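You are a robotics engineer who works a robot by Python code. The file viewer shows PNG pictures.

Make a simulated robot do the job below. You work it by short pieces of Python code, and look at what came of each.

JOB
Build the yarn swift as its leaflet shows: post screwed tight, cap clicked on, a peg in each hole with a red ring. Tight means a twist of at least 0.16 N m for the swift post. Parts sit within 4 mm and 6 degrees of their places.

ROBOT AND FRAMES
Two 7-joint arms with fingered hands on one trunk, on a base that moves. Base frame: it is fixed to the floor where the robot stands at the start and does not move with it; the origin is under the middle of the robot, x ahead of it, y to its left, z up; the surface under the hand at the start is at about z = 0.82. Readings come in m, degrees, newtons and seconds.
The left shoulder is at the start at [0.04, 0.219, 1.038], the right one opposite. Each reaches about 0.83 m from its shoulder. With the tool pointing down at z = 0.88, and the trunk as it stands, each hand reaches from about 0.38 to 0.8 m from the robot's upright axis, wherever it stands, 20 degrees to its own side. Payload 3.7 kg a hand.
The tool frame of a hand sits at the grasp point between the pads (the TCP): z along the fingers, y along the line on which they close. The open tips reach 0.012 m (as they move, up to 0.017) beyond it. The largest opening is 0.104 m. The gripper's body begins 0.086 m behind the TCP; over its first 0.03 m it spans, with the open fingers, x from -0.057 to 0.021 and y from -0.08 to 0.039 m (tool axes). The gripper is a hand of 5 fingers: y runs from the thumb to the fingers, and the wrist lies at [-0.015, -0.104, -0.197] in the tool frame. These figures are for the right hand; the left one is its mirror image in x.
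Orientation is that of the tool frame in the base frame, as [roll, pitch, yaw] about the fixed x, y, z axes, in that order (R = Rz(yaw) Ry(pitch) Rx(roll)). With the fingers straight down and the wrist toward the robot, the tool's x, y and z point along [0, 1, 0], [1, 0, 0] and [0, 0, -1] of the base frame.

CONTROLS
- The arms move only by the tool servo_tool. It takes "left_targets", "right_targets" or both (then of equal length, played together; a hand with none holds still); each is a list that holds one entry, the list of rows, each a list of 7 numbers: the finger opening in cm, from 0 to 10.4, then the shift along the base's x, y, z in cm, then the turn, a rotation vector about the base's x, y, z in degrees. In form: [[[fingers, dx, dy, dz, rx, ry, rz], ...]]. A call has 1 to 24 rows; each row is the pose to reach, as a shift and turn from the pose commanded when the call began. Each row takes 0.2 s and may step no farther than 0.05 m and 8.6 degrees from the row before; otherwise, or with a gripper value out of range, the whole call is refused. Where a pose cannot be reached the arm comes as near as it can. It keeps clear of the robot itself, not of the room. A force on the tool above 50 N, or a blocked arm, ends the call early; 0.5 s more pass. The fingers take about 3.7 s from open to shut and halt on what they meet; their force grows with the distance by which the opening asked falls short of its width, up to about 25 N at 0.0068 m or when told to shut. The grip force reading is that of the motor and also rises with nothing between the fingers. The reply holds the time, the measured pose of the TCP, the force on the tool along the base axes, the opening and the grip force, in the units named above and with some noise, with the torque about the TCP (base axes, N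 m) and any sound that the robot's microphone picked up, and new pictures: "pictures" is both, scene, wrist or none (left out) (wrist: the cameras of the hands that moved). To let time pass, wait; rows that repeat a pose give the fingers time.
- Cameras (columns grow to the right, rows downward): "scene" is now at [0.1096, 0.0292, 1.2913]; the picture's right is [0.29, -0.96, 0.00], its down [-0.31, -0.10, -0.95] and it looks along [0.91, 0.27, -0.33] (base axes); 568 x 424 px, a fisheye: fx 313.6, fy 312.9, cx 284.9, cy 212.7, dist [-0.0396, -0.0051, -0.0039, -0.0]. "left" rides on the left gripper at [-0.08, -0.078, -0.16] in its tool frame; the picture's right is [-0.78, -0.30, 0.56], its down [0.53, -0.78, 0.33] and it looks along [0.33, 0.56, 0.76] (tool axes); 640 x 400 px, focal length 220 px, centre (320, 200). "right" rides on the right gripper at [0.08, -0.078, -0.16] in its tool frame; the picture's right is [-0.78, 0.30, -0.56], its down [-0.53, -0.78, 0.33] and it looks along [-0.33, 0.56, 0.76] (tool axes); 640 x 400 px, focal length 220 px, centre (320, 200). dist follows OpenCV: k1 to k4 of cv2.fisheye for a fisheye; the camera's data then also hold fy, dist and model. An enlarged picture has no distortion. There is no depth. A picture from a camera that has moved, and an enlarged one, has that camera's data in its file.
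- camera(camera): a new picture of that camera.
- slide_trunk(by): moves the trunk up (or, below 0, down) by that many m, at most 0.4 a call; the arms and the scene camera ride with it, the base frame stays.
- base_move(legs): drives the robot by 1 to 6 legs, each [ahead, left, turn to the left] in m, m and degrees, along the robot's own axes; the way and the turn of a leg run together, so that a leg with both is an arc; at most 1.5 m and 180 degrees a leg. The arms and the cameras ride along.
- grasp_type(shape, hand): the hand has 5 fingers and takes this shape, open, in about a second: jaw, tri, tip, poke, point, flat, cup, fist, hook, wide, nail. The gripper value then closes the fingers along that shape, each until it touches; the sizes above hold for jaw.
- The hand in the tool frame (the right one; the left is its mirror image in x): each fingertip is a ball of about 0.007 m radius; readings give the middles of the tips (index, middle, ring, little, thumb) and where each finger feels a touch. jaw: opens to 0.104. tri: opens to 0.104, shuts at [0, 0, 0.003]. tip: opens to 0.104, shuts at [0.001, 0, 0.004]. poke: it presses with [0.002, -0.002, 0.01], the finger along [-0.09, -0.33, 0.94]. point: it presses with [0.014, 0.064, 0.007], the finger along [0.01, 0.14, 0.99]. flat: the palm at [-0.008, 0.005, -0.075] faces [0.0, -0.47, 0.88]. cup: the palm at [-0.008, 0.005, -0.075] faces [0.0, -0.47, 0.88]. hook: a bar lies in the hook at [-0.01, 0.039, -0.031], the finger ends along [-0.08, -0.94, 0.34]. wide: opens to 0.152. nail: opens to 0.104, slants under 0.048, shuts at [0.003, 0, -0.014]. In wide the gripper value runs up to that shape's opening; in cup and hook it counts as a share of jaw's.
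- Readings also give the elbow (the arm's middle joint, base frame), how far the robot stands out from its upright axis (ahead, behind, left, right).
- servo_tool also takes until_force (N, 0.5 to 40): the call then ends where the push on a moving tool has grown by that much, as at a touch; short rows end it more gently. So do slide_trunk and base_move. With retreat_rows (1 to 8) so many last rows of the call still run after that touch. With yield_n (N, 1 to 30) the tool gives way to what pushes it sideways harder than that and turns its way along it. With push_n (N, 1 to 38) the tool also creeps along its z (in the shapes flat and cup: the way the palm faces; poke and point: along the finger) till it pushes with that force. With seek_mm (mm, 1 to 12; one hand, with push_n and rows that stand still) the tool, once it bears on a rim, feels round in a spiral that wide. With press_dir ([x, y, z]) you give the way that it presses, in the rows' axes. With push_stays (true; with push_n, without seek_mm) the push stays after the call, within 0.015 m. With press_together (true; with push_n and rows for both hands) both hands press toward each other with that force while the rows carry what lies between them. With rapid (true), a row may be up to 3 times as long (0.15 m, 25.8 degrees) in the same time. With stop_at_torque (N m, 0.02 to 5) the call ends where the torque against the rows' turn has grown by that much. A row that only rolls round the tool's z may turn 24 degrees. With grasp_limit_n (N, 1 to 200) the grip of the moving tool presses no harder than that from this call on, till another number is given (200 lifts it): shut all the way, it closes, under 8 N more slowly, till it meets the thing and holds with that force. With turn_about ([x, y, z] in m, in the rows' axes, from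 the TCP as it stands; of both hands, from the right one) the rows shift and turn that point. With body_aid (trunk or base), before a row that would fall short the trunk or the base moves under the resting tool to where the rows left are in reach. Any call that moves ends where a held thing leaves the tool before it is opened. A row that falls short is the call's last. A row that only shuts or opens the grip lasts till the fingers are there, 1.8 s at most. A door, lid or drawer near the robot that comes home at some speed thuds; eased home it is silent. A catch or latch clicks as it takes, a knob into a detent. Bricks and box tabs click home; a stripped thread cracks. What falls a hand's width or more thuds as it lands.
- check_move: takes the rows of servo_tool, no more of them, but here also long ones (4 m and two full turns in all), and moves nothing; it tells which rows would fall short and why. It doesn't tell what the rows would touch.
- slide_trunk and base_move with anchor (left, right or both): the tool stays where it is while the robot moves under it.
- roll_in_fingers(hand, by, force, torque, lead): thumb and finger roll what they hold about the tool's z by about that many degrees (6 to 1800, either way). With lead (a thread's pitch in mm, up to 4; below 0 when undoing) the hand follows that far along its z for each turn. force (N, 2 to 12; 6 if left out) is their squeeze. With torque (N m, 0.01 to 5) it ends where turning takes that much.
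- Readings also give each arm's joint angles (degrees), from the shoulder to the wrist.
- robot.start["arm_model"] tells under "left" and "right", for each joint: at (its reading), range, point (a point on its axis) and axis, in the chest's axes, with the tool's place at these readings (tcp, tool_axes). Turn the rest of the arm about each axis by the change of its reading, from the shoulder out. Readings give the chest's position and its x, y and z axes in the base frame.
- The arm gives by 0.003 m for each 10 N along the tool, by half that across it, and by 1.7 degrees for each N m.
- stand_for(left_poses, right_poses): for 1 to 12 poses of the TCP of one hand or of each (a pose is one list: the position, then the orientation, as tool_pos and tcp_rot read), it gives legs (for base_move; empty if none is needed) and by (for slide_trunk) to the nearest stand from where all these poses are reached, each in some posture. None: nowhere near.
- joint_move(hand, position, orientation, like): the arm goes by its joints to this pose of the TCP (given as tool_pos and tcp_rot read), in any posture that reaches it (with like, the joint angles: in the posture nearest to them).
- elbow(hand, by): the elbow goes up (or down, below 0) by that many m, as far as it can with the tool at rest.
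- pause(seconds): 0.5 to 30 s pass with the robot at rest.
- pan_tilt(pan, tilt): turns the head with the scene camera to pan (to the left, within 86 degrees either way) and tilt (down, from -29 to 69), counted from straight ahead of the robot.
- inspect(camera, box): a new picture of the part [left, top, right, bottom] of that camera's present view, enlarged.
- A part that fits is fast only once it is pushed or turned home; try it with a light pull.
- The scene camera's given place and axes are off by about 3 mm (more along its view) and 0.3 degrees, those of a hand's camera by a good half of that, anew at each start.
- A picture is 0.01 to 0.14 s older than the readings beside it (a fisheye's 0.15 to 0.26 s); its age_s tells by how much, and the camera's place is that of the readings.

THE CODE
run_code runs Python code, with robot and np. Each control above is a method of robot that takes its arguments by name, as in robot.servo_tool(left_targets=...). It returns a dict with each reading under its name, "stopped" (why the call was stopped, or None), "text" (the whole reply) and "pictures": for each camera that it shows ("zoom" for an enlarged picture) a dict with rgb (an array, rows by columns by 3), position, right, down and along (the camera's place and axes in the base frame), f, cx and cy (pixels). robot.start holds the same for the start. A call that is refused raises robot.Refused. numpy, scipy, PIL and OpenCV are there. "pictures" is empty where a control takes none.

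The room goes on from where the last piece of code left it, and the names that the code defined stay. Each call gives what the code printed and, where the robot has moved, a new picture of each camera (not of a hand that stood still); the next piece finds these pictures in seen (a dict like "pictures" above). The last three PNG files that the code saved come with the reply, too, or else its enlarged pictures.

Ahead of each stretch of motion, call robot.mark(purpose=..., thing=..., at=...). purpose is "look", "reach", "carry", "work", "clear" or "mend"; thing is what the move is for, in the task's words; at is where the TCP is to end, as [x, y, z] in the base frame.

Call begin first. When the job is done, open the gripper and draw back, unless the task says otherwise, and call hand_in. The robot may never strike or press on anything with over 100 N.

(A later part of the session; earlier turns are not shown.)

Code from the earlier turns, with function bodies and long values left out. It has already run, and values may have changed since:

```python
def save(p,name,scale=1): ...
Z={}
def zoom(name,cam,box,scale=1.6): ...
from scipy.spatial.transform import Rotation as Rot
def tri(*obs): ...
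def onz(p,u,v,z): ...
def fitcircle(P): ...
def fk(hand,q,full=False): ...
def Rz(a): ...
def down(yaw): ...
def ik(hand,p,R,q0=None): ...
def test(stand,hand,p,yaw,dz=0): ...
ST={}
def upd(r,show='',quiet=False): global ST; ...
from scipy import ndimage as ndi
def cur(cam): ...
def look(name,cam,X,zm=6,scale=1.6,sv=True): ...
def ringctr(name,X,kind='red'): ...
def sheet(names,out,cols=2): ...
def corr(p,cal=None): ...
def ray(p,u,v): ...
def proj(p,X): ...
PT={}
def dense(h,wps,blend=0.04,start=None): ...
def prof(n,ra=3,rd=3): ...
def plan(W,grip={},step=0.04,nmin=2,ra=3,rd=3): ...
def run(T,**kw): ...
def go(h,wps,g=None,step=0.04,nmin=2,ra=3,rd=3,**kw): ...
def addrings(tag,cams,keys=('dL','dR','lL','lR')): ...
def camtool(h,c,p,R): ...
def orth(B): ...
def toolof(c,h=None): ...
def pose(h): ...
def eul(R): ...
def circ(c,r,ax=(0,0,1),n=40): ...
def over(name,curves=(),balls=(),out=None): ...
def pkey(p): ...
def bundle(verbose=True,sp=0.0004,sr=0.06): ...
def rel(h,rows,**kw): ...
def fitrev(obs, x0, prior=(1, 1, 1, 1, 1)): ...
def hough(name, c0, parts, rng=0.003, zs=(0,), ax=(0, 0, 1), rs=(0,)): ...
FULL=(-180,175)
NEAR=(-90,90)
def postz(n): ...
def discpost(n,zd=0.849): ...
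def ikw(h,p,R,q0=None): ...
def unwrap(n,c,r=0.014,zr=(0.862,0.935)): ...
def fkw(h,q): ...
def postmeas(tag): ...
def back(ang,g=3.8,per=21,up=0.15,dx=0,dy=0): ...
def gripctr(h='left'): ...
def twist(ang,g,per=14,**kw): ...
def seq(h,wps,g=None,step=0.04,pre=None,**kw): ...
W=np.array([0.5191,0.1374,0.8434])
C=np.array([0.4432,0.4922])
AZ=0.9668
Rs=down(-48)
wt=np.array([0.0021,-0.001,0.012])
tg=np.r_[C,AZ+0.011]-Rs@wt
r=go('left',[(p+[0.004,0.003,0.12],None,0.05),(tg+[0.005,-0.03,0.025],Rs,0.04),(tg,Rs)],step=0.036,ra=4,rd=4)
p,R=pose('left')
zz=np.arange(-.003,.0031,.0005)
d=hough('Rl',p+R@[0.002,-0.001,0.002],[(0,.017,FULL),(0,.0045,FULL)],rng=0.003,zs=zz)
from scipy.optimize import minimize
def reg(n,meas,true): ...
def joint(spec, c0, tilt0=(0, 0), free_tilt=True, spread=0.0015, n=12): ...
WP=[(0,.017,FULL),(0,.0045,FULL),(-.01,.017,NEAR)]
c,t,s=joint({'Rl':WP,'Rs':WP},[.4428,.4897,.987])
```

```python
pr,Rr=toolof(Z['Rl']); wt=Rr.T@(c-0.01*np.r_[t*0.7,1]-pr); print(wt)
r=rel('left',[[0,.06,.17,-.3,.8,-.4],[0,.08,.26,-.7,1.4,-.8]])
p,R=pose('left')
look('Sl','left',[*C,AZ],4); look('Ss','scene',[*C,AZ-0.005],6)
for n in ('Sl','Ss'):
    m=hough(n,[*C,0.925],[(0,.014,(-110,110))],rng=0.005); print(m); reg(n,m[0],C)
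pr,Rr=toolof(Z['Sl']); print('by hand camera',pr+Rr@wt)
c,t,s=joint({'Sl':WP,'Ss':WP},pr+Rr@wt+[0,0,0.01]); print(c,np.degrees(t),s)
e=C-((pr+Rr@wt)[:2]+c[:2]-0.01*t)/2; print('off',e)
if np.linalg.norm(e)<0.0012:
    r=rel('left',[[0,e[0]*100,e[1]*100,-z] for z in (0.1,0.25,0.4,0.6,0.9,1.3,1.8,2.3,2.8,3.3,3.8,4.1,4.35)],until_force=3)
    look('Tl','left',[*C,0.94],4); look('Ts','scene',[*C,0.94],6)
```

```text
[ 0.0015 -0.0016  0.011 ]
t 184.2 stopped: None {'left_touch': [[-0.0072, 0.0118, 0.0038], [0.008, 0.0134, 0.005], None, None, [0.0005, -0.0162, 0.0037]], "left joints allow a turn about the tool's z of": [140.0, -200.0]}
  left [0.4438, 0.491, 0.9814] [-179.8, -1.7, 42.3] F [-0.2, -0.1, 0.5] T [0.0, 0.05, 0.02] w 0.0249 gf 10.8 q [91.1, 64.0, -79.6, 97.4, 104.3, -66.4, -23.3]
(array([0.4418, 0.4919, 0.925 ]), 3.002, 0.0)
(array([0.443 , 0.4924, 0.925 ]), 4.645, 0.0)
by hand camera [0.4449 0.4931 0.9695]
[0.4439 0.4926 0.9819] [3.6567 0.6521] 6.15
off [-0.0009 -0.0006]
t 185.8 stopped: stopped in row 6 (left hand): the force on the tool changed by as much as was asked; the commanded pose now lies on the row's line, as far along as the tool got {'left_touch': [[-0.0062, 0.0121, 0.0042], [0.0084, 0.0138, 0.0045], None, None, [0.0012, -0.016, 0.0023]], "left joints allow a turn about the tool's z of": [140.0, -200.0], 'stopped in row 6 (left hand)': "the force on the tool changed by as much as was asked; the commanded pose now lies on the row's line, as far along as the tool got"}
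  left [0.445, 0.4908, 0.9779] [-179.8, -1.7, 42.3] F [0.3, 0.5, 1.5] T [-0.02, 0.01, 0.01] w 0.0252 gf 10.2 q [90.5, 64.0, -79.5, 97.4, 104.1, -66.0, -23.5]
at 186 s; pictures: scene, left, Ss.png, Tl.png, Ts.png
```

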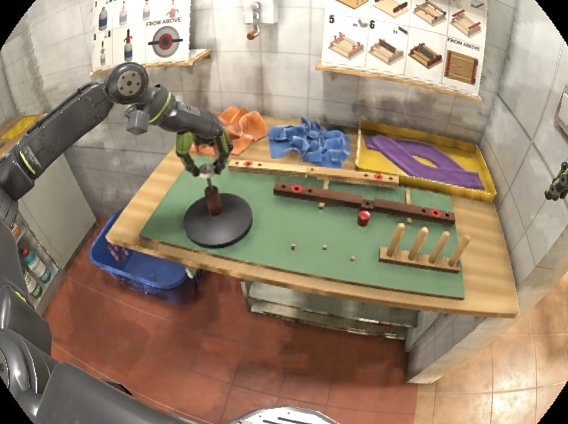

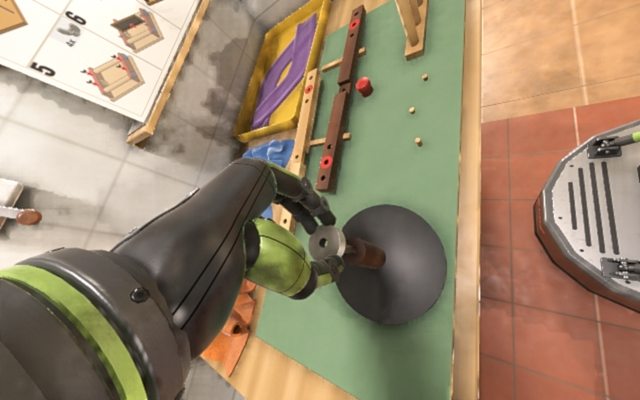

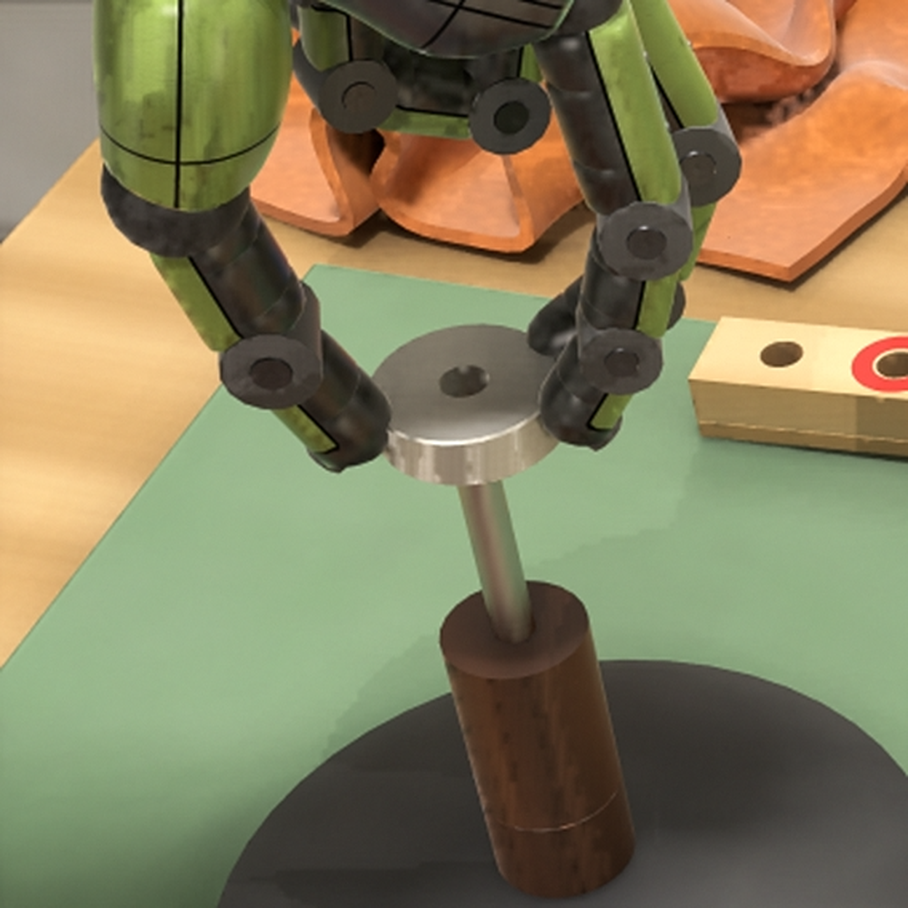

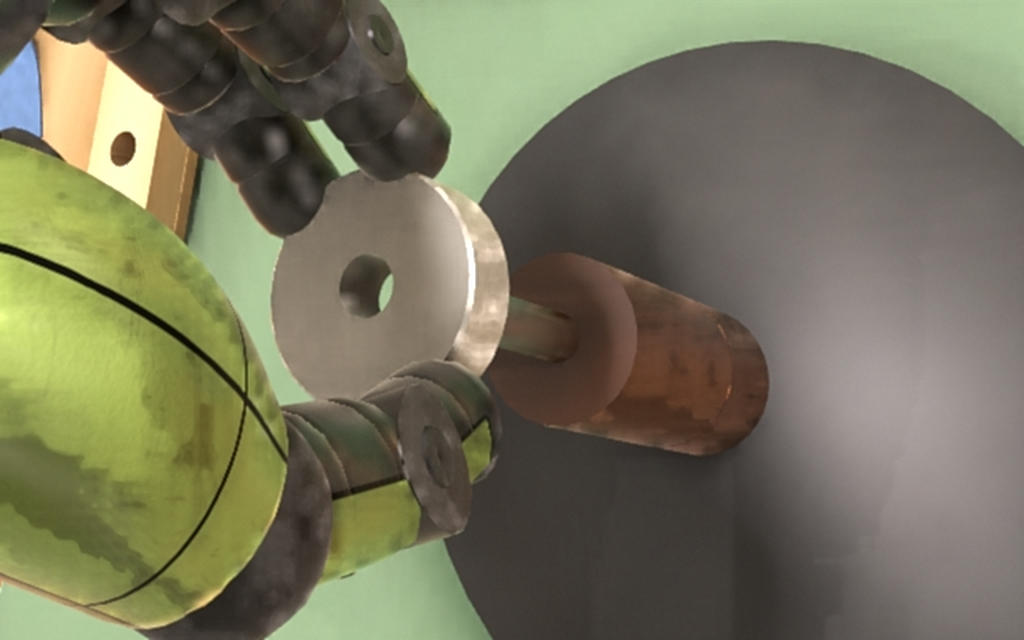

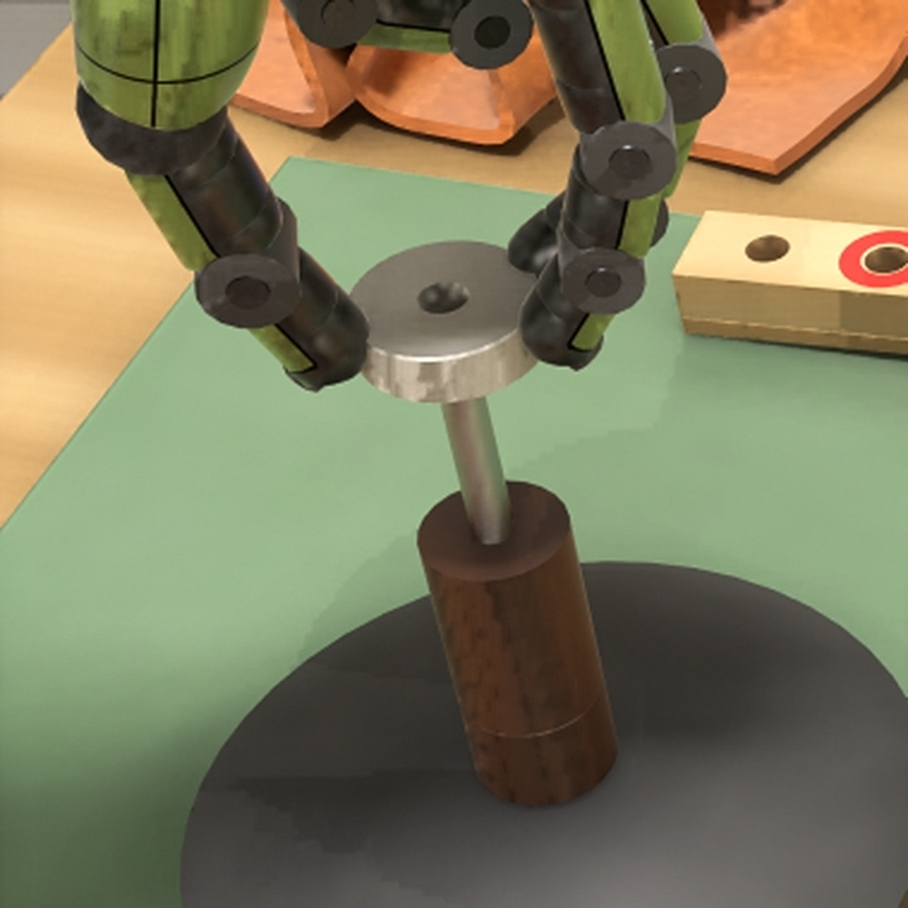

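```python
for n in ('Tl','Ts'):
    m=hough(n,[*C,0.925],[(0,.014,(-110,110))],rng=0.005)[0]; f=hough(n,[*C,0.865],[(0,.014,NEAR)],rng=0.005)[0]
    w=hough(n,[*C,0.9768],WP,rng=0.005)[0]; print(n,m,f,w,(w-m)[:2]*1000)
print(pose('left')[0],ST['chest position'],ST['chest axes'])
```

```text
Tl [0.4426 0.4928 0.925 ] [0.4428 0.4929 0.865 ] [0.4448 0.4936 0.9768] [2.25 0.75]
Ts [0.4433 0.4926 0.925 ] [0.4433 0.4927 0.865 ] [0.446  0.4938 0.9768] [2.7 1.2]
[0.444  0.4915 0.9776] [-0.0186, 0.1675, 1.1155] [[0.9922, 0.1244, -0.0009], [-0.1244, 0.9922, 0.0001], [0.0009, 0.0, 1.0]]
at 186 s; pictures: none, as the robot has not moved
```

```python
r=rel('left',[[0,-.12,-.05,.08],[0,-.24,-.09,.08]]+[[0,-.24,-.09,-z] for z in (0.0,0.15,0.3,0.6,0.9,1.3,1.8,2.3,2.8,3.3,3.7,4.0,4.2)],until_force=3)
look('Tl','left',[*C,0.94],4); look('Ts','scene',[*C,0.94],6)
```

```text
t 189.6 stopped: stopped in row 15 (left hand): the force on the tool changed by as much as was asked; the commanded pose now lies on the row's line, as far along as the tool got {'left_touch': [[-0.0063, 0.0128, 0.0038], [0.0081, 0.0157, 0.0049], None, None, [0.0007, -0.0144, 0.0018]], "left joints allow a turn about the tool's z of": [150.0, -200.0], 'stopped in row 15 (left hand)': "the force on the tool changed by as much as was asked; the commanded pose now lies on the row's line, as far along as the tool got"}
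  left [0.4398, 0.4896, 0.9363] [-179.9, -1.6, 42.1] F [0.7, -2.7, -0.6] T [0.0, -0.03, 0.02] w 0.0245 gf 10.5 q [85.4, 65.4, -80.4, 99.3, 102.0, -60.9, -24.7]
at 190 s; pictures: scene, left, Tl.png, Ts.png
```

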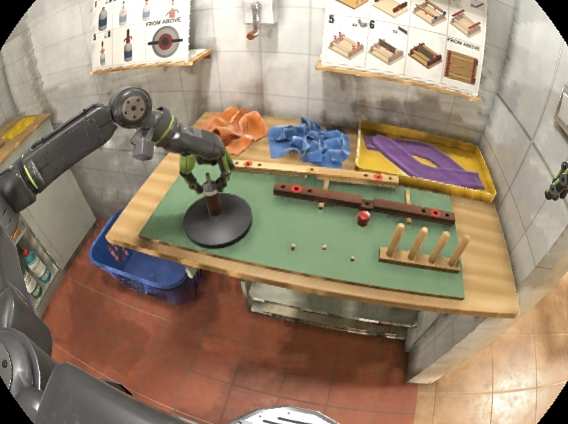

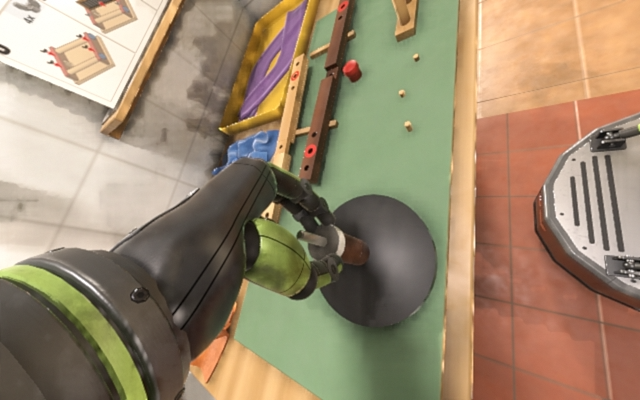

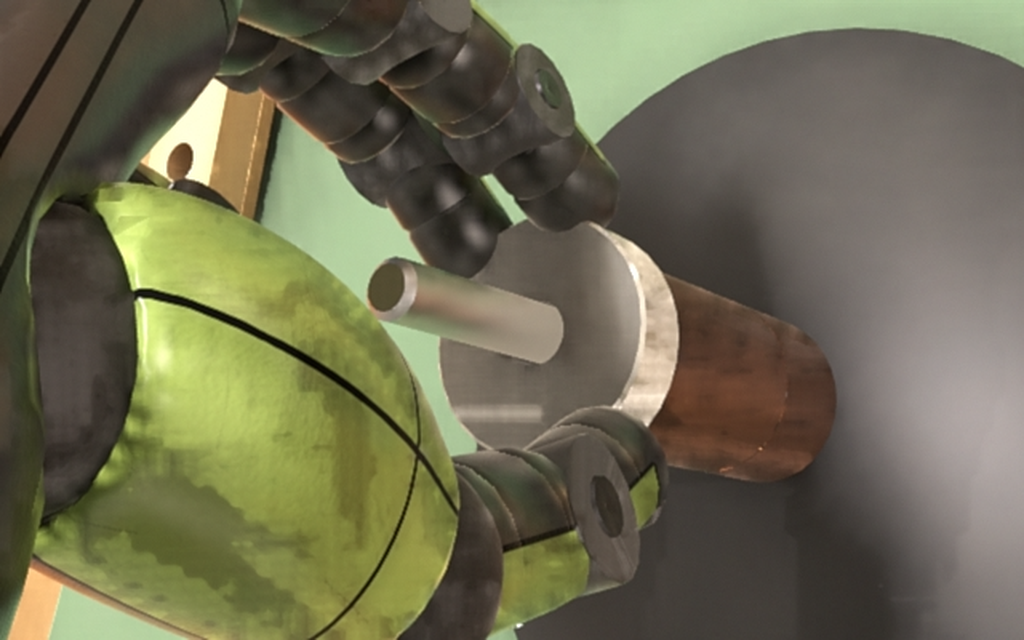

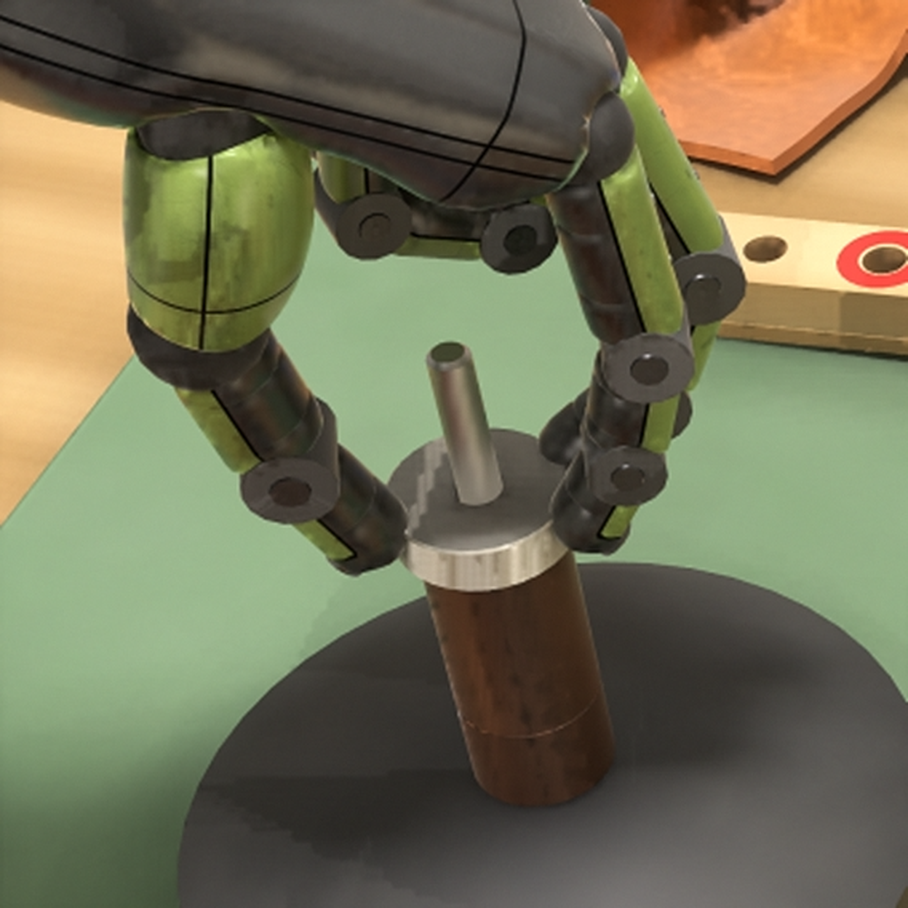

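```python
def ringpos(tag,cam,X,sv=False,zm=6):
    if look(tag,cam,X,zm,sv=sv) is None: return None
    c=ringctr(tag,X); return None if c is None else onz(tag,*c,X[2])
dL=ringpos('u1','scene',PT['dL']); dR=ringpos('u2','scene',PT['dR']); print(dL,PT['dL'],dR,PT['dR'])
u=(dL-dR)/np.linalg.norm(dL-dR); yawD=np.degrees(np.arctan2(-u[0],u[1])); mid=(dL+dR)/2; print(yawD,mid)
G=mid+u*0.032; G[2]=0.857; Rd=down(yawD); p,R=pose('left')
robot.mark(purpose='reach',thing='dark arm',at=[float(a) for a in G])
T=seq('left',[(p+[0,0,0.075],None,0.025),(G+[-0.01,0.02,0.11],Rd,0.05),(G+[0,0,0.028],Rd)],g=4.4,step=0.04,pre=4.4,ra=3,rd=4)
r=run(T); print(r['left_fingertips'])
p,R=pose('left'); print(p,eul(R))
look('Ul','left',mid+u*0.02,3); look('Us','scene',mid+u*0.02,5)
d=hough('Ul',[*mid[:2],0.852],[(0,.0046,FULL)],rng=0.005); print(d,R.T@(d[0]-p))
```

```text
[0.5729 0.3604 0.8613] [0.5724 0.3602 0.8613] [0.6132 0.0421 0.8619] [0.6128 0.0424 0.8619]
7.20793398636103 [0.5931 0.2012 0.8616]
t 194.4 stopped: None {"left joints allow a turn about the tool's z of": [90.0, -60.0]}
  left [0.592, 0.2326, 0.8836] [-179.9, 0.1, 97.1] F [-0.6, -0.5, 0.0] T [-0.01, -0.01, 0.01] w 0.0439 gf 0.0 q [88.7, 10.0, -94.2, 72.5, 55.6, -69.9, 70.2]
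[[-0.0093, 0.0289, 0.0035], [0.0086, 0.0295, 0.004], [0.0247, -0.0065, -0.0543], [0.0363, -0.0077, -0.062], [0.0006, -0.03, 0.0031]]
[0.5907 0.2328 0.8851] [-179.77   -0.08   97.09]
(array([0.5925, 0.2025, 0.852 ]), 3.721, 0.0) [-0.0303 -0.0019  0.0331]
at 194 s; pictures: scene, left, Ul.png, Us.png
```

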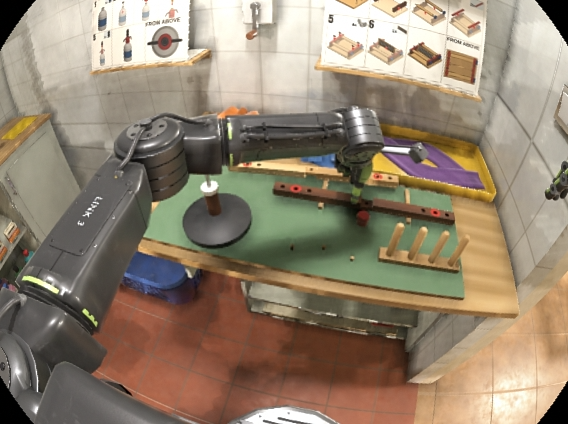

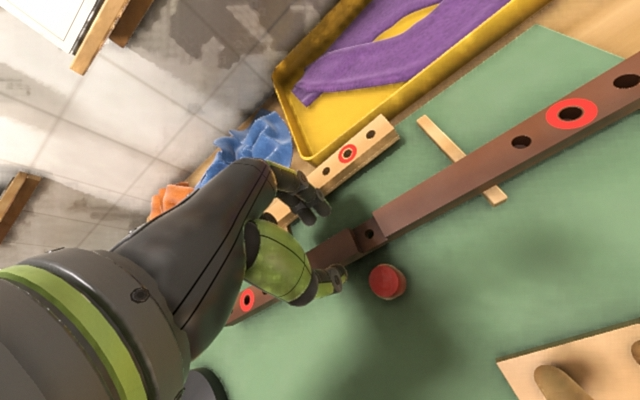

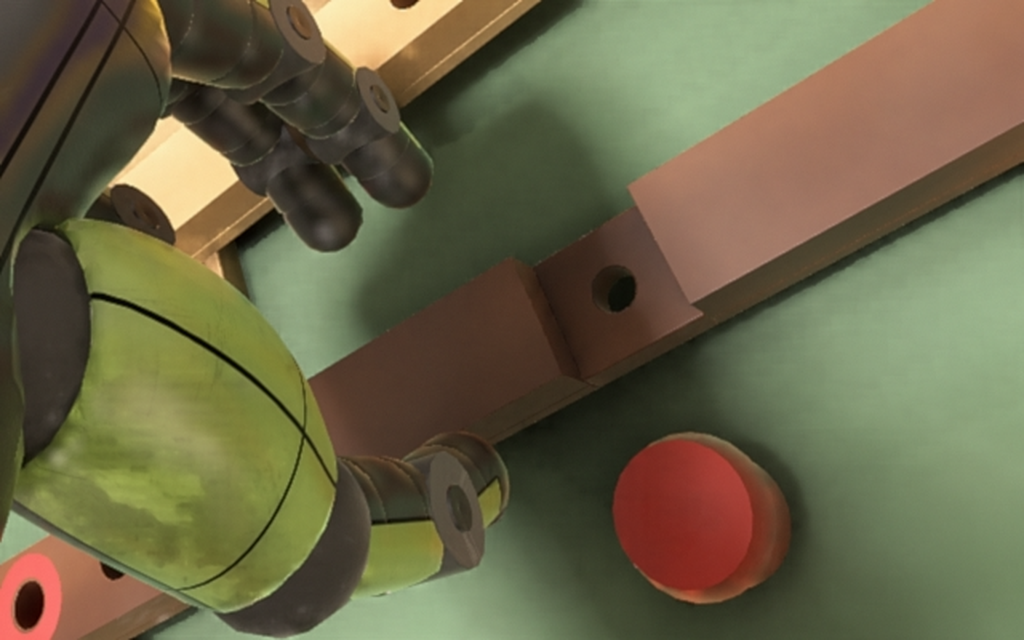

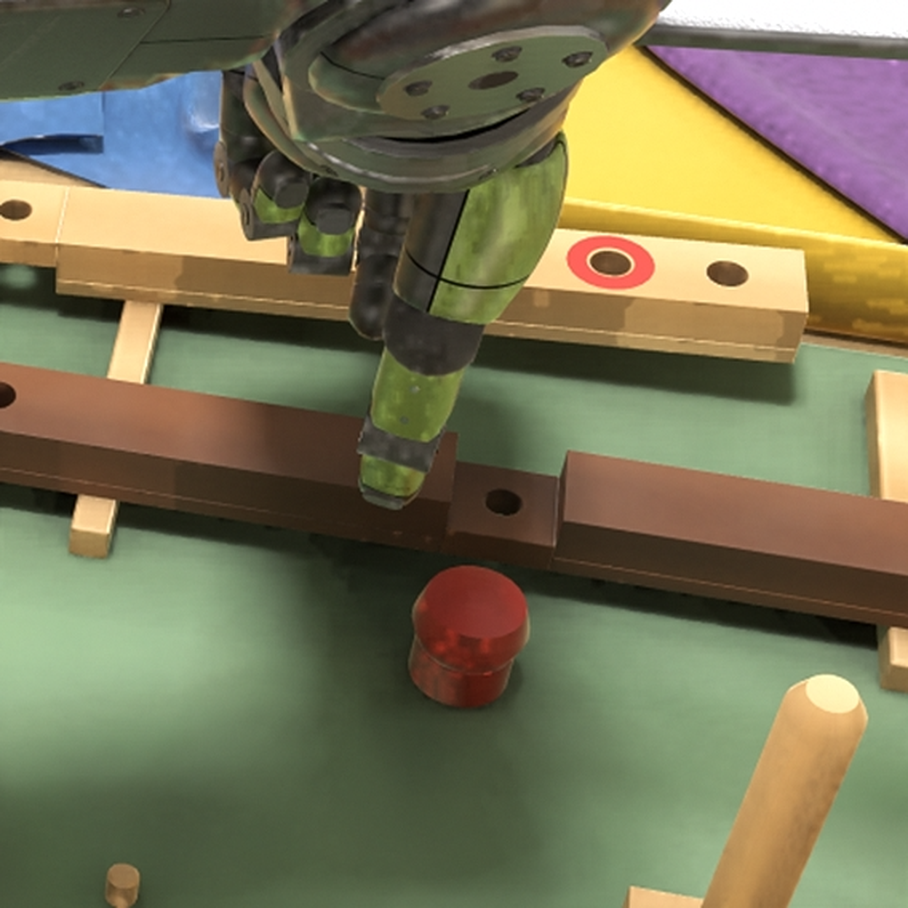

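```python
e=R@[-0.002,-0.0016,0]*100
r=rel('left',[[4.0,e[0]*.6,e[1]*.6,-0.6],[4.0,e[0],e[1],-1.6],[4.0,e[0],e[1],-2.5],[4.0,e[0],e[1],-2.9],[0,e[0],e[1],-2.9],[0,e[0],e[1],-2.9]],grasp_limit_n=24); print(r['left_fingertips'])
p,R=pose('left'); print(p,eul(R))
look('Ul','left',mid+u*0.02,3)
d=hough('Ul',[*mid[:2],0.852],[(0,.0046,FULL)],rng=0.005); print(d,R.T@(d[0]-p))
for k,X in (('L',dL),('R',dR)):
    x=ringpos('u'+k,'left',X); print(k,x,None if x is None else R.T@(x-p),ringpos('us'+k,'scene',X))
```

```text
t 197.3 stopped: None {'left_mean force': [-0.12, 0.3, -0.35], 'left_touch': [[-0.0097, 0.0143, 0.0045], [0.0091, 0.0138, 0.0029], None, None, [0.0001, -0.0121, 0.0031]], 'right_mean force': [-0.06, -0.21, 0.08], "left joints allow a turn about the tool's z of": [90.0, -60.0]}
  left [0.5876, 0.2323, 0.8556] [-179.7, 0.2, 97.2] F [0.6, 0.5, 0.4] T [0.04, 0.01, 0.01] w 0.0195 gf 23.6 q [85.9, 9.9, -95.2, 72.5, 52.8, -68.3, 72.0]
[[-0.0103, 0.0182, 0.0042], [0.0092, 0.0183, 0.003], [0.0245, -0.0071, -0.0619], [0.0364, -0.0083, -0.0675], [-0.0003, -0.0169, 0.0026]]
[0.5892 0.2305 0.855 ] [-179.8     0.06   97.19]
(array([0.5928, 0.2004, 0.852 ]), 4.371, 0.0) [-0.0303 -0.0002  0.0031]
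L None None [0.5732 0.3601 0.8613]
R [0.6111 0.0431 0.8619] [-0.1887 -0.0017 -0.0067] [0.6125 0.0417 0.8619]
at 197 s; pictures: scene, left, Ul.png
```

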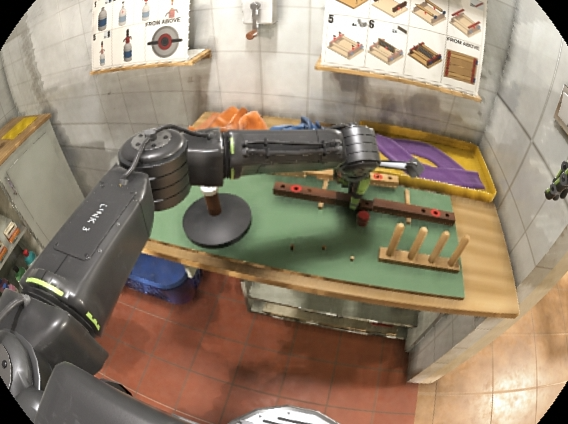

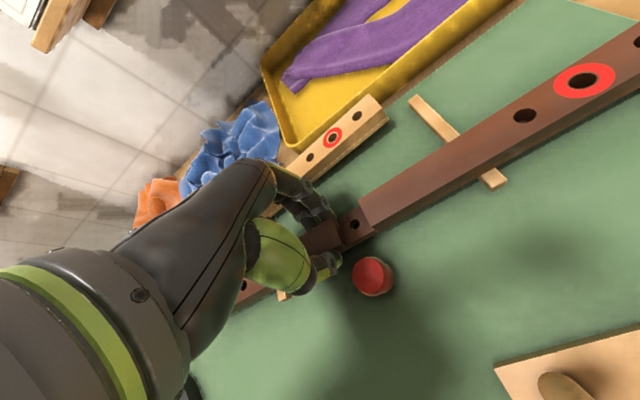

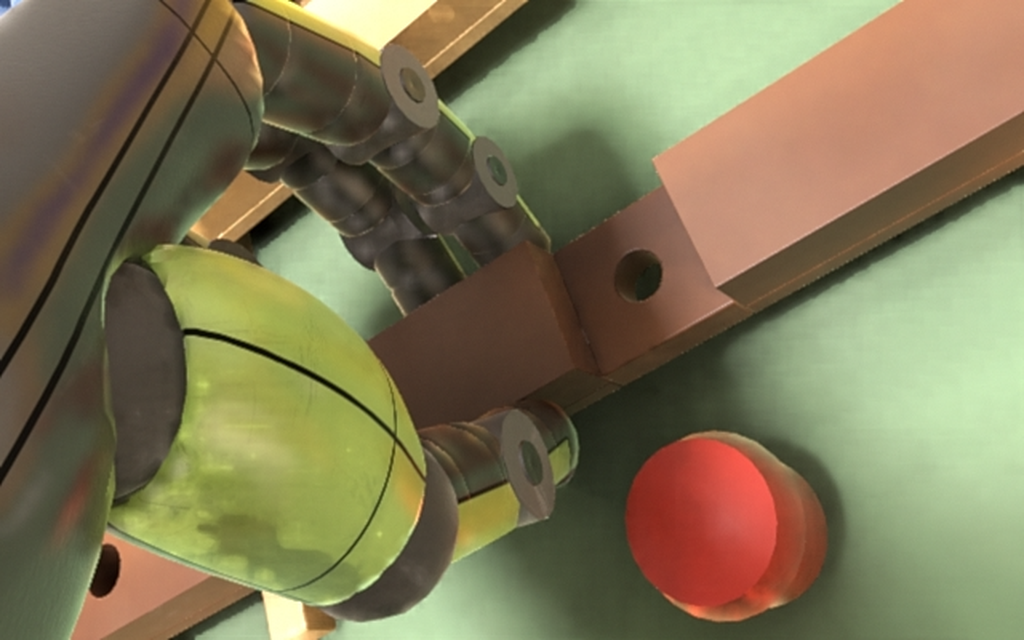

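```python
robot.mark(purpose='carry',thing='dark arm',at=[0.422,0.513,0.949])
p,R=pose('left')
r=go('left',[(p+[0,0,0.06],None)],step=0.018,ra=4,rd=2)
p,R=pose('left'); print(p,eul(R))
def barpose(tag,h,ht,dz=0.0,sv=False):
    # ht: centre of the bar's top face in the tool frame (guess)
    p,R=pose(h); out={}
    for k,s in (('L',1),('R',-1)):
        X=p+R@(np.array(ht)+[0.16*s,0,dz*s]); ob=[]
        for cam in ('scene','left','right'):
            n=tag+k+cam
            if look(n,cam,X,4,sv=False) is None: continue
            for dd in (0,.004,-.004,.008,-.008,.014,-.014,.02,-.02):
                c=ringctr(n,X+[0,0,dd])
                if c: ob.append((n,)+c); break
        out[k]=ob
        if len(ob)>1: x,e=tri(*ob); print(k,[o[0] for o in ob],x,e,'tool',R.T@(x-p))
        else: print(k,ob)
    return out
o=barpose('V','left',[-0.0295,0,-0.007])
```

```text
t 199.0 stopped: None {'left_touch': [[-0.0105, 0.0126, 0.0036], [0.0091, 0.014, 0.003], None, None, [-0.0007, -0.0127, 0.003]], "left joints allow a turn about the tool's z of": [90.0, -60.0]}
  left [0.5888, 0.2306, 0.9164] [-179.8, 0.0, 97.1] F [-0.3, 0.5, -1.1] T [0.05, -0.05, -0.04] w 0.0187 gf 24.2 q [92.2, 10.3, -93.0, 73.7, 58.6, -72.6, 69.2]
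[0.5883 0.2311 0.9158] [-179.7     0.1    97.06]
L ['VLscene', 'VLright'] [0.5719 0.3593 0.9269] [0.7662 0.7662] tool [ 0.1293 -0.0006 -0.0113]
R ['VRscene', 'VRleft', 'VRright'] [0.6094 0.0421 0.9118] [1.1729 0.5363 0.9101] tool [-0.1901 -0.0023  0.0043]
at 199 s; pictures: scene, left, 362_zoom.png, 364_zoom.png, 366_zoom.png
```

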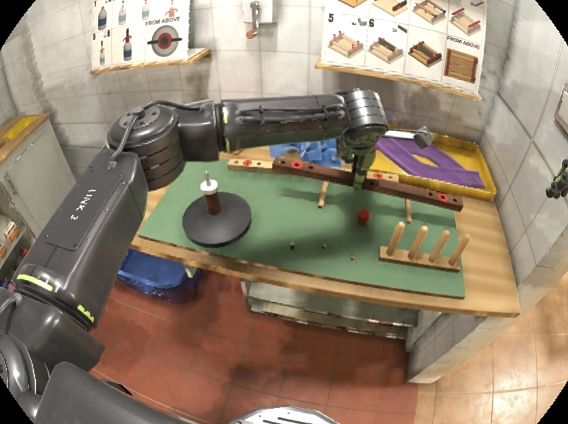

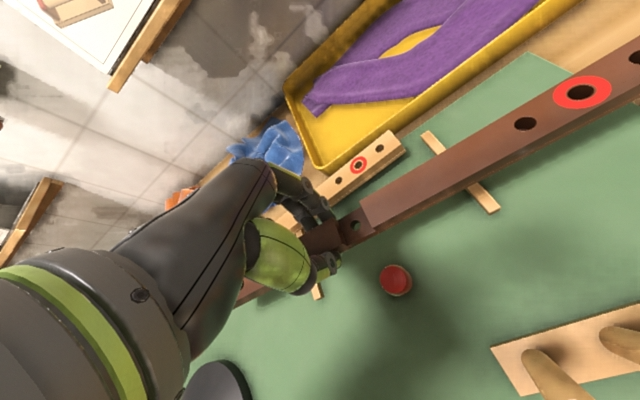

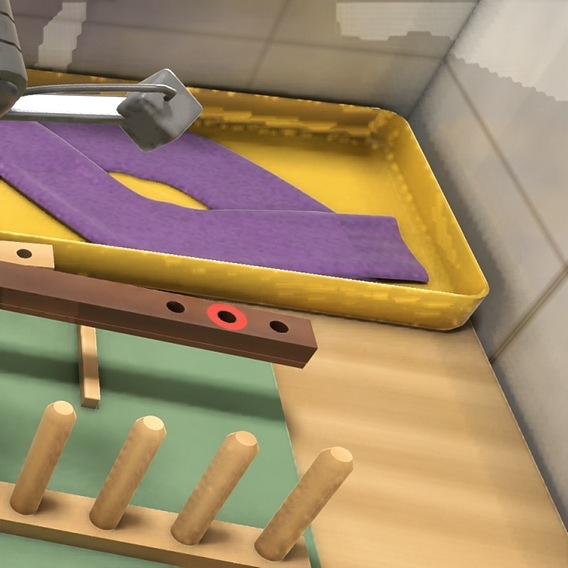

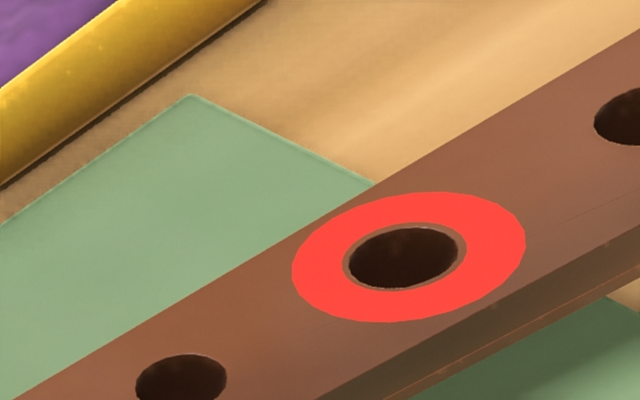

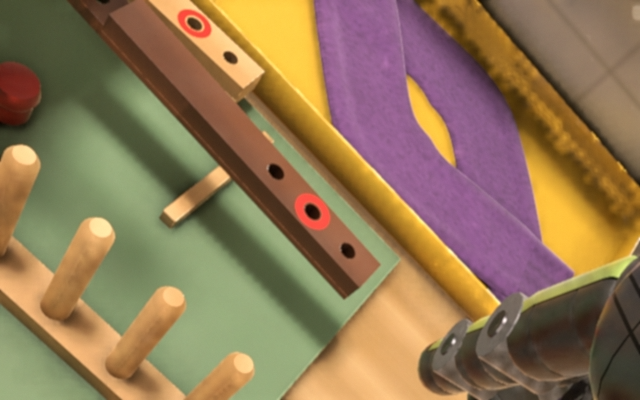

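```python
def Ry(a): return Rot.from_euler('y',a,degrees=True).as_matrix()
Rs=down(45)@Ry(-2.8); hb=np.array([-0.0294,-0.0005,0.0165]); tg=np.r_[C,AZ+0.012]-Rs@hb
p,R=pose('left')
T=plan({'left':[(p+[-0.005,0.015,0.105],down(yawD)@Ry(-2.8),0.05),(tg+[0.01,-0.015,0.025],Rs,0.03),(tg,Rs)]},step=0.028,ra=4,rd=5); print(len(T['left_targets'][0]),robot.check_move(**T)['text'][:100])
r=run(T)
p,R=pose('left'); print(tg,p,eul(R))
o=barpose('W','left',[-0.0304,0,-0.0035],-0.0078)
look('Wl','left',[*C,AZ],3); look('Ws','scene',[*C,AZ-0.005],5)
```

```text
20 every row is in reach
left fingertips at the last pose, as now bent (base frame): [[0.441, 0.518, 0.
t 203.7 stopped: None {'left_touch': [[-0.0078, 0.0129, 0.004], [0.0097, 0.0131, 0.003], None, None, [0.001, -0.0127, 0.0029]], "left joints allow a turn about the tool's z of": [230.0, -110.0]}
  left [0.422, 0.513, 0.9928] [180.0, 2.8, 135.2] F [0.4, 0.7, -1.8] T [0.02, 0.05, -0.04] w 0.0197 gf 24.4 q [100.1, 59.2, -87.7, 117.5, 62.3, -97.8, 92.9]
[0.4222 0.5139 0.9938] [0.4229 0.513  0.9933] [-179.97    2.69  135.06]
WLright out of view -256.967509073064 -272.67207270183684
L [('WLscene', np.float64(531.6326047358834), np.float64(490.5440801457195))]
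R ['WRscene', 'WRleft'] [0.5584 0.382  0.9974] [0.0342 0.0342] tool [-0.1885  0.003   0.0047]
at 204 s; pictures: scene, left, Wl.png, Ws.png
```

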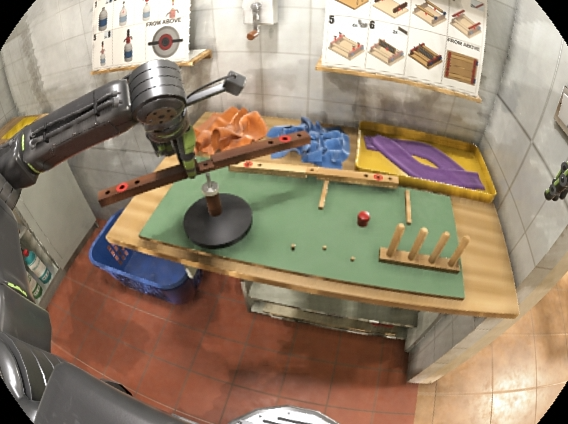

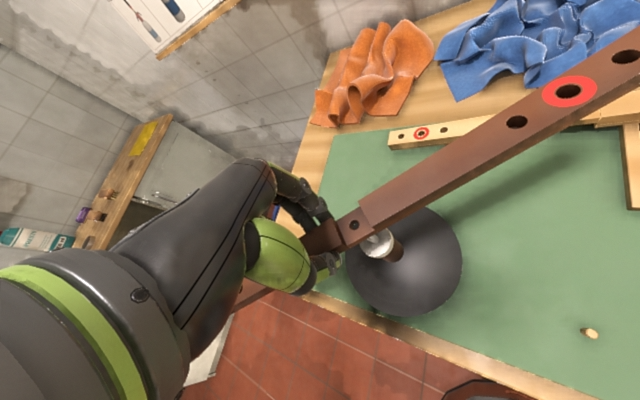

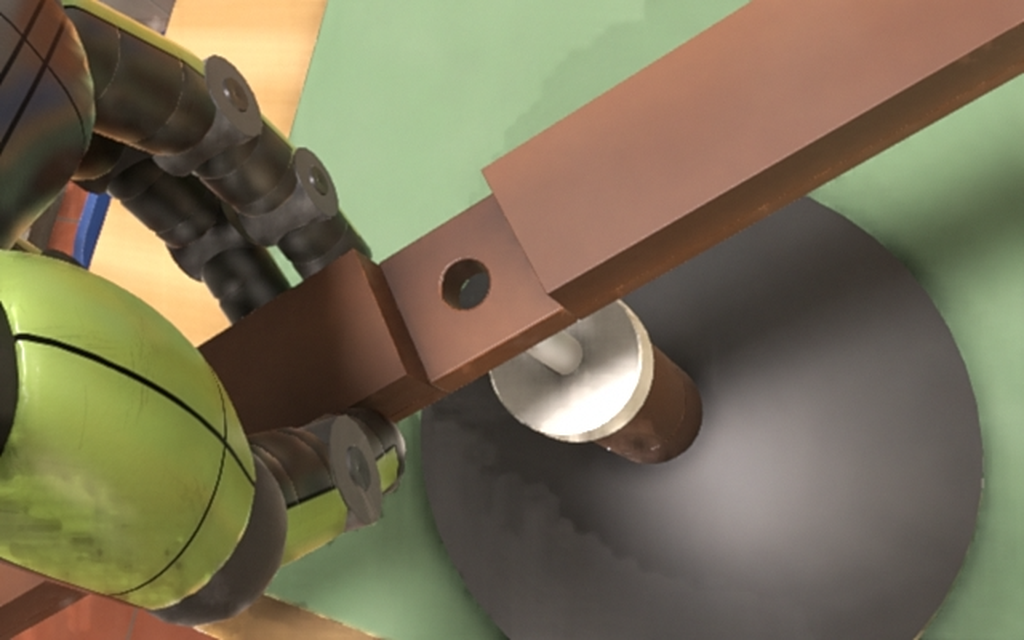

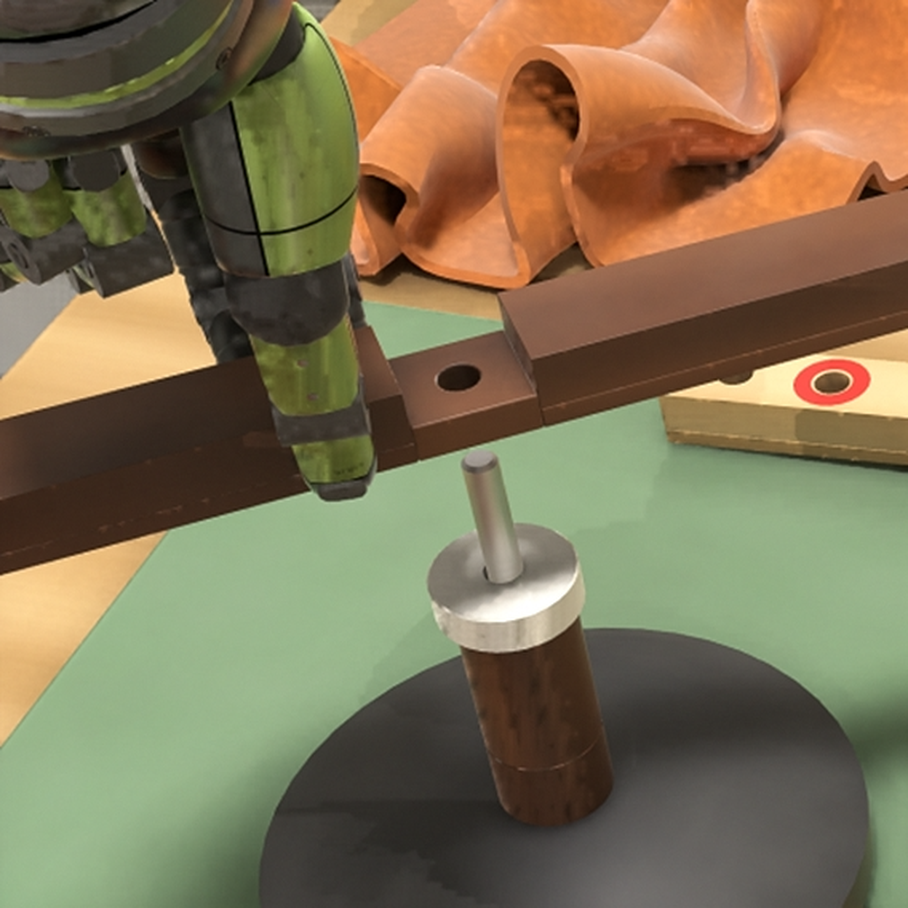

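```python
def regpost(n,quiet=False):
    f=hough(n,[*C,0.865],[(0,.014,NEAR)],rng=0.004)
    a=hough(n,[*f[0][:2],0.935],[(0,.004,NEAR)],rng=0.001)
    if not quiet: print(n,'foot',f,'axle foot',a)
    reg(n,f[0],C)
for n in ('Wl','Ws'): regpost(n)
print('axle top',hough('Ws',[*C,AZ],[(0,.003,FULL)],rng=0.003))
print('hole',tri(('Wl',465,284),('Ws',458,378)))
for a,b in [((483,171),(499,294)),((549,292),(532,358)),((355,250),(370,327)),((407,373),(402,394)),((380,262),(387,359)),((427,380),(414,428))]: print(tri(('Wl',*a),('Ws',*b)))
c,t,s=joint({'Wl':[(0,.0046,FULL)],'Ws':[(0,.0046,FULL)]},tri(('Wl',465,284),('Ws',458,378))[0],free_tilt=False,spread=0.0005); print(c,s)
pr,Rr=toolof(Z['Wl']); ht=Rr.T@(c-pr); print(ht)
xr=tri(*o['R'])[0]; oo,dd=ray(*o['L'][0]); ss=np.linspace(.3,.8,5001); X=oo+ss[:,None]*dd; k=np.argmin(np.linalg.norm((X+xr)[:,:2]/2-c[:2],axis=1)); print(X[k],xr,np.linalg.norm(X[k]-xr))
```

```text
Wl foot (array([0.4437, 0.4928, 0.865 ]), 4.58, 0.0) axle foot (array([0.4434, 0.4927, 0.935 ]), 4.472, 0.0)
Ws foot (array([0.4432, 0.4927, 0.865 ]), 3.277, 0.0) axle foot (array([0.4428, 0.4927, 0.935 ]), 5.067, 0.0)
axle top (array([0.4439, 0.4929, 0.9668]), 4.106, 0.0)
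hole (array([0.4436, 0.4929, 0.988 ]), array([0.141, 0.141]))
(array([0.4621, 0.492 , 0.9974]), array([0.1175, 0.1175]))
(array([0.4446, 0.4737, 0.9975]), array([0.257, 0.257]))
(array([0.4426, 0.5116, 0.9969]), array([0.2433, 0.2433]))
(array([0.425 , 0.4929, 0.9971]), array([0.0924, 0.0924]))
(array([0.443 , 0.5102, 0.989 ]), array([0.2006, 0.2006]))
(array([0.4255, 0.493 , 0.9881]), array([0.3962, 0.3962]))
[0.4436 0.4927 0.9881] 12.46
[-0.0287  0.001   0.0065]
[0.3275 0.6042 0.9985] [0.5584 0.382  0.9974] 0.32046814458448036
at 204 s; pictures: none, as the robot has not moved
```

```python
def holeoff(tag,ht,rad=0.0046):
    look(tag+'l','left',[*C,AZ-0.005],3); look(tag+'s','scene',[*C,AZ-0.015],5)
    for n in (tag+'l',tag+'s'): regpost(n)
    pr,Rr=toolof(Z[tag+'l']); g=pr+Rr@ht
    c,t,s=joint({tag+'l':[(0,rad,FULL)],tag+'s':[(0,rad,FULL)]},g,free_tilt=False,spread=0.0008)
    print('hole by hand',g,'by both',c,s); return C-(c[:2]+g[:2])/2,c[2]
r=rel('left',[[0,-.02,-.02,-.4],[0,-.03,-.03,-.8]])
e,z=holeoff('X',ht); print(e,z)
if np.linalg.norm(e)<0.001:
    D=(z-0.010-0.935)*100
    r=rel('left',[[0,e[0]*100,e[1]*100,-z] for z in (0.1,0.25,0.4,0.6,0.9,1.3,1.8,2.3,2.8,D-.35,D-.1,D+.1)],until_force=3.5)
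    look('Yl','left',[*C,0.94],3); look('Ys','scene',[*C,0.94],5)
```

```text
t 204.6 stopped: None {'left_touch': [[-0.0081, 0.0133, 0.0039], [0.0105, 0.0132, 0.0031], None, None, [0.0002, -0.0129, 0.0032]], "left joints allow a turn about the tool's z of": [240.0, -110.0]}
  left [0.4207, 0.5136, 0.9852] [179.9, 2.8, 135.2] F [0.0, 0.3, -1.0] T [0.04, 0.02, 0.0] w 0.0197 gf 24.2 q [99.3, 59.6, -88.1, 118.1, 61.5, -97.2, 93.4]
Xl foot (array([0.4436, 0.493 , 0.865 ]), 4.524, 0.0) axle foot (array([0.4434, 0.493 , 0.935 ]), 5.014, 0.0)
Xs foot (array([0.4431, 0.4925, 0.865 ]), 3.263, 0.0) axle foot (array([0.4428, 0.4926, 0.935 ]), 5.211, 0.0)
hole by hand [0.4425 0.4937 0.9815] by both [0.4425 0.4936 0.9815] 12.69
[ 0.0007 -0.0014] 0.9815012975575073
at 205 s; pictures: scene, left, Xl.png, Xs.png
```

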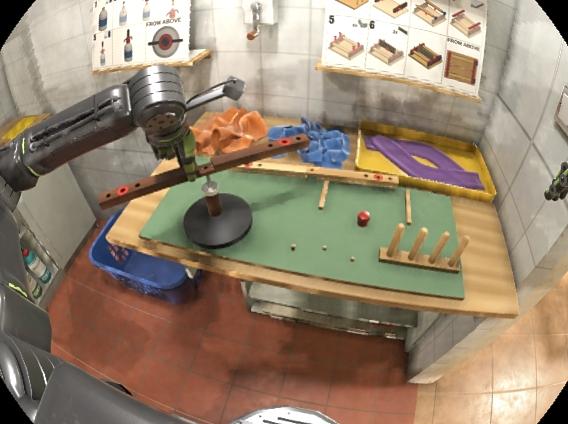

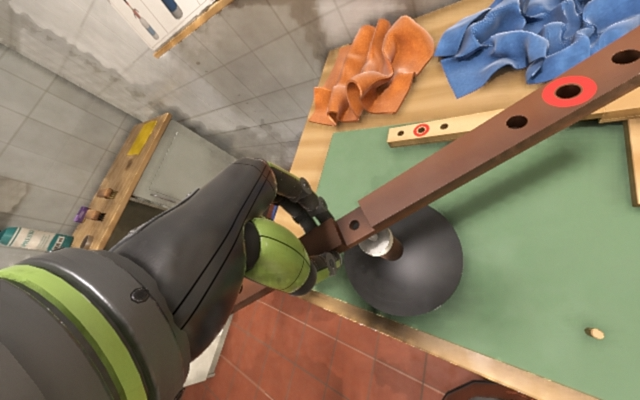

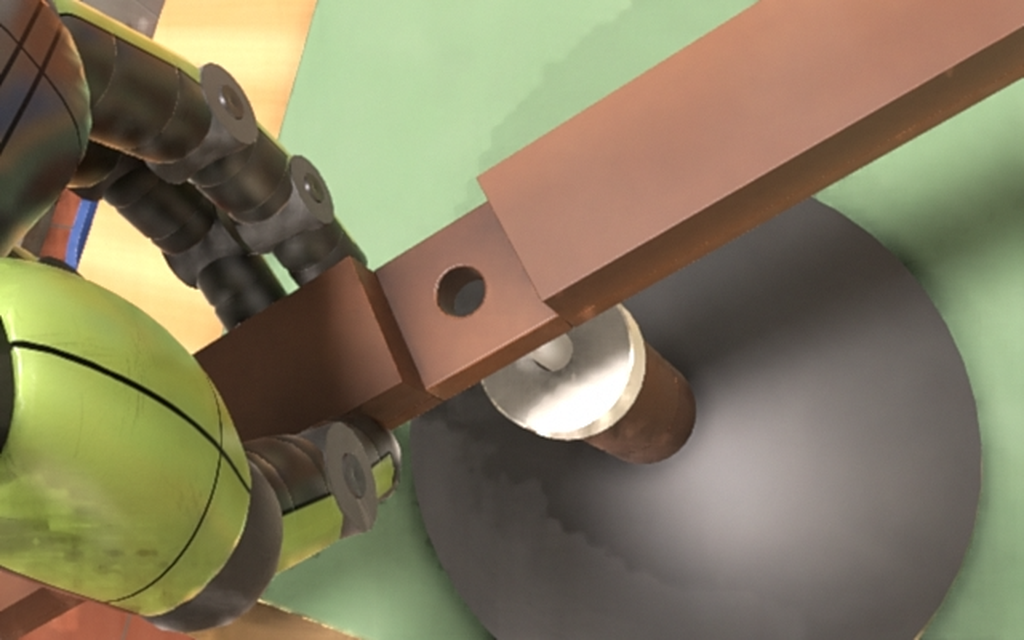

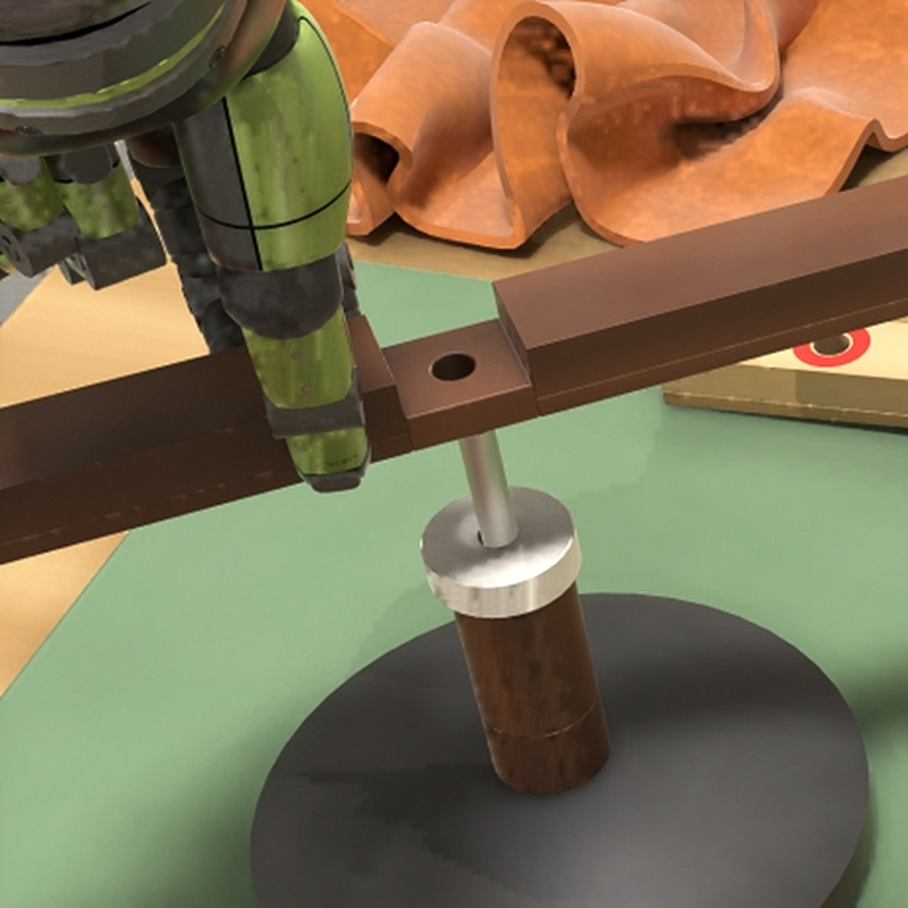

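```python
D=(z-0.010-0.935)*100; e=np.array([0.0005,-0.0012])
r=rel('left',[[0,e[0]*100,e[1]*100,-z] for z in (0.1,0.25,0.4,0.6,0.9,1.3,1.8,2.3,2.8,D-.35,D-.1,D+.1)],until_force=3.5)
look('Yl','left',[*C,0.94],3); look('Ys','scene',[*C,0.94],5)
```

```text
t 207.3 stopped: None {'left_touch': [[-0.0084, 0.0139, 0.0038], [0.0096, 0.0131, 0.0039], None, None, [0.0007, -0.0117, 0.0028]], "left joints allow a turn about the tool's z of": [240.0, -90.0]}
  left [0.4215, 0.5125, 0.9479] [179.9, 2.8, 135.1] F [1.8, 0.9, -0.3] T [0.0, -0.02, 0.05] w 0.0187 gf 24.4 q [96.6, 59.8, -92.2, 119.3, 57.4, -93.4, 96.8]
at 207 s; pictures: scene, left, Yl.png, Ys.png
```

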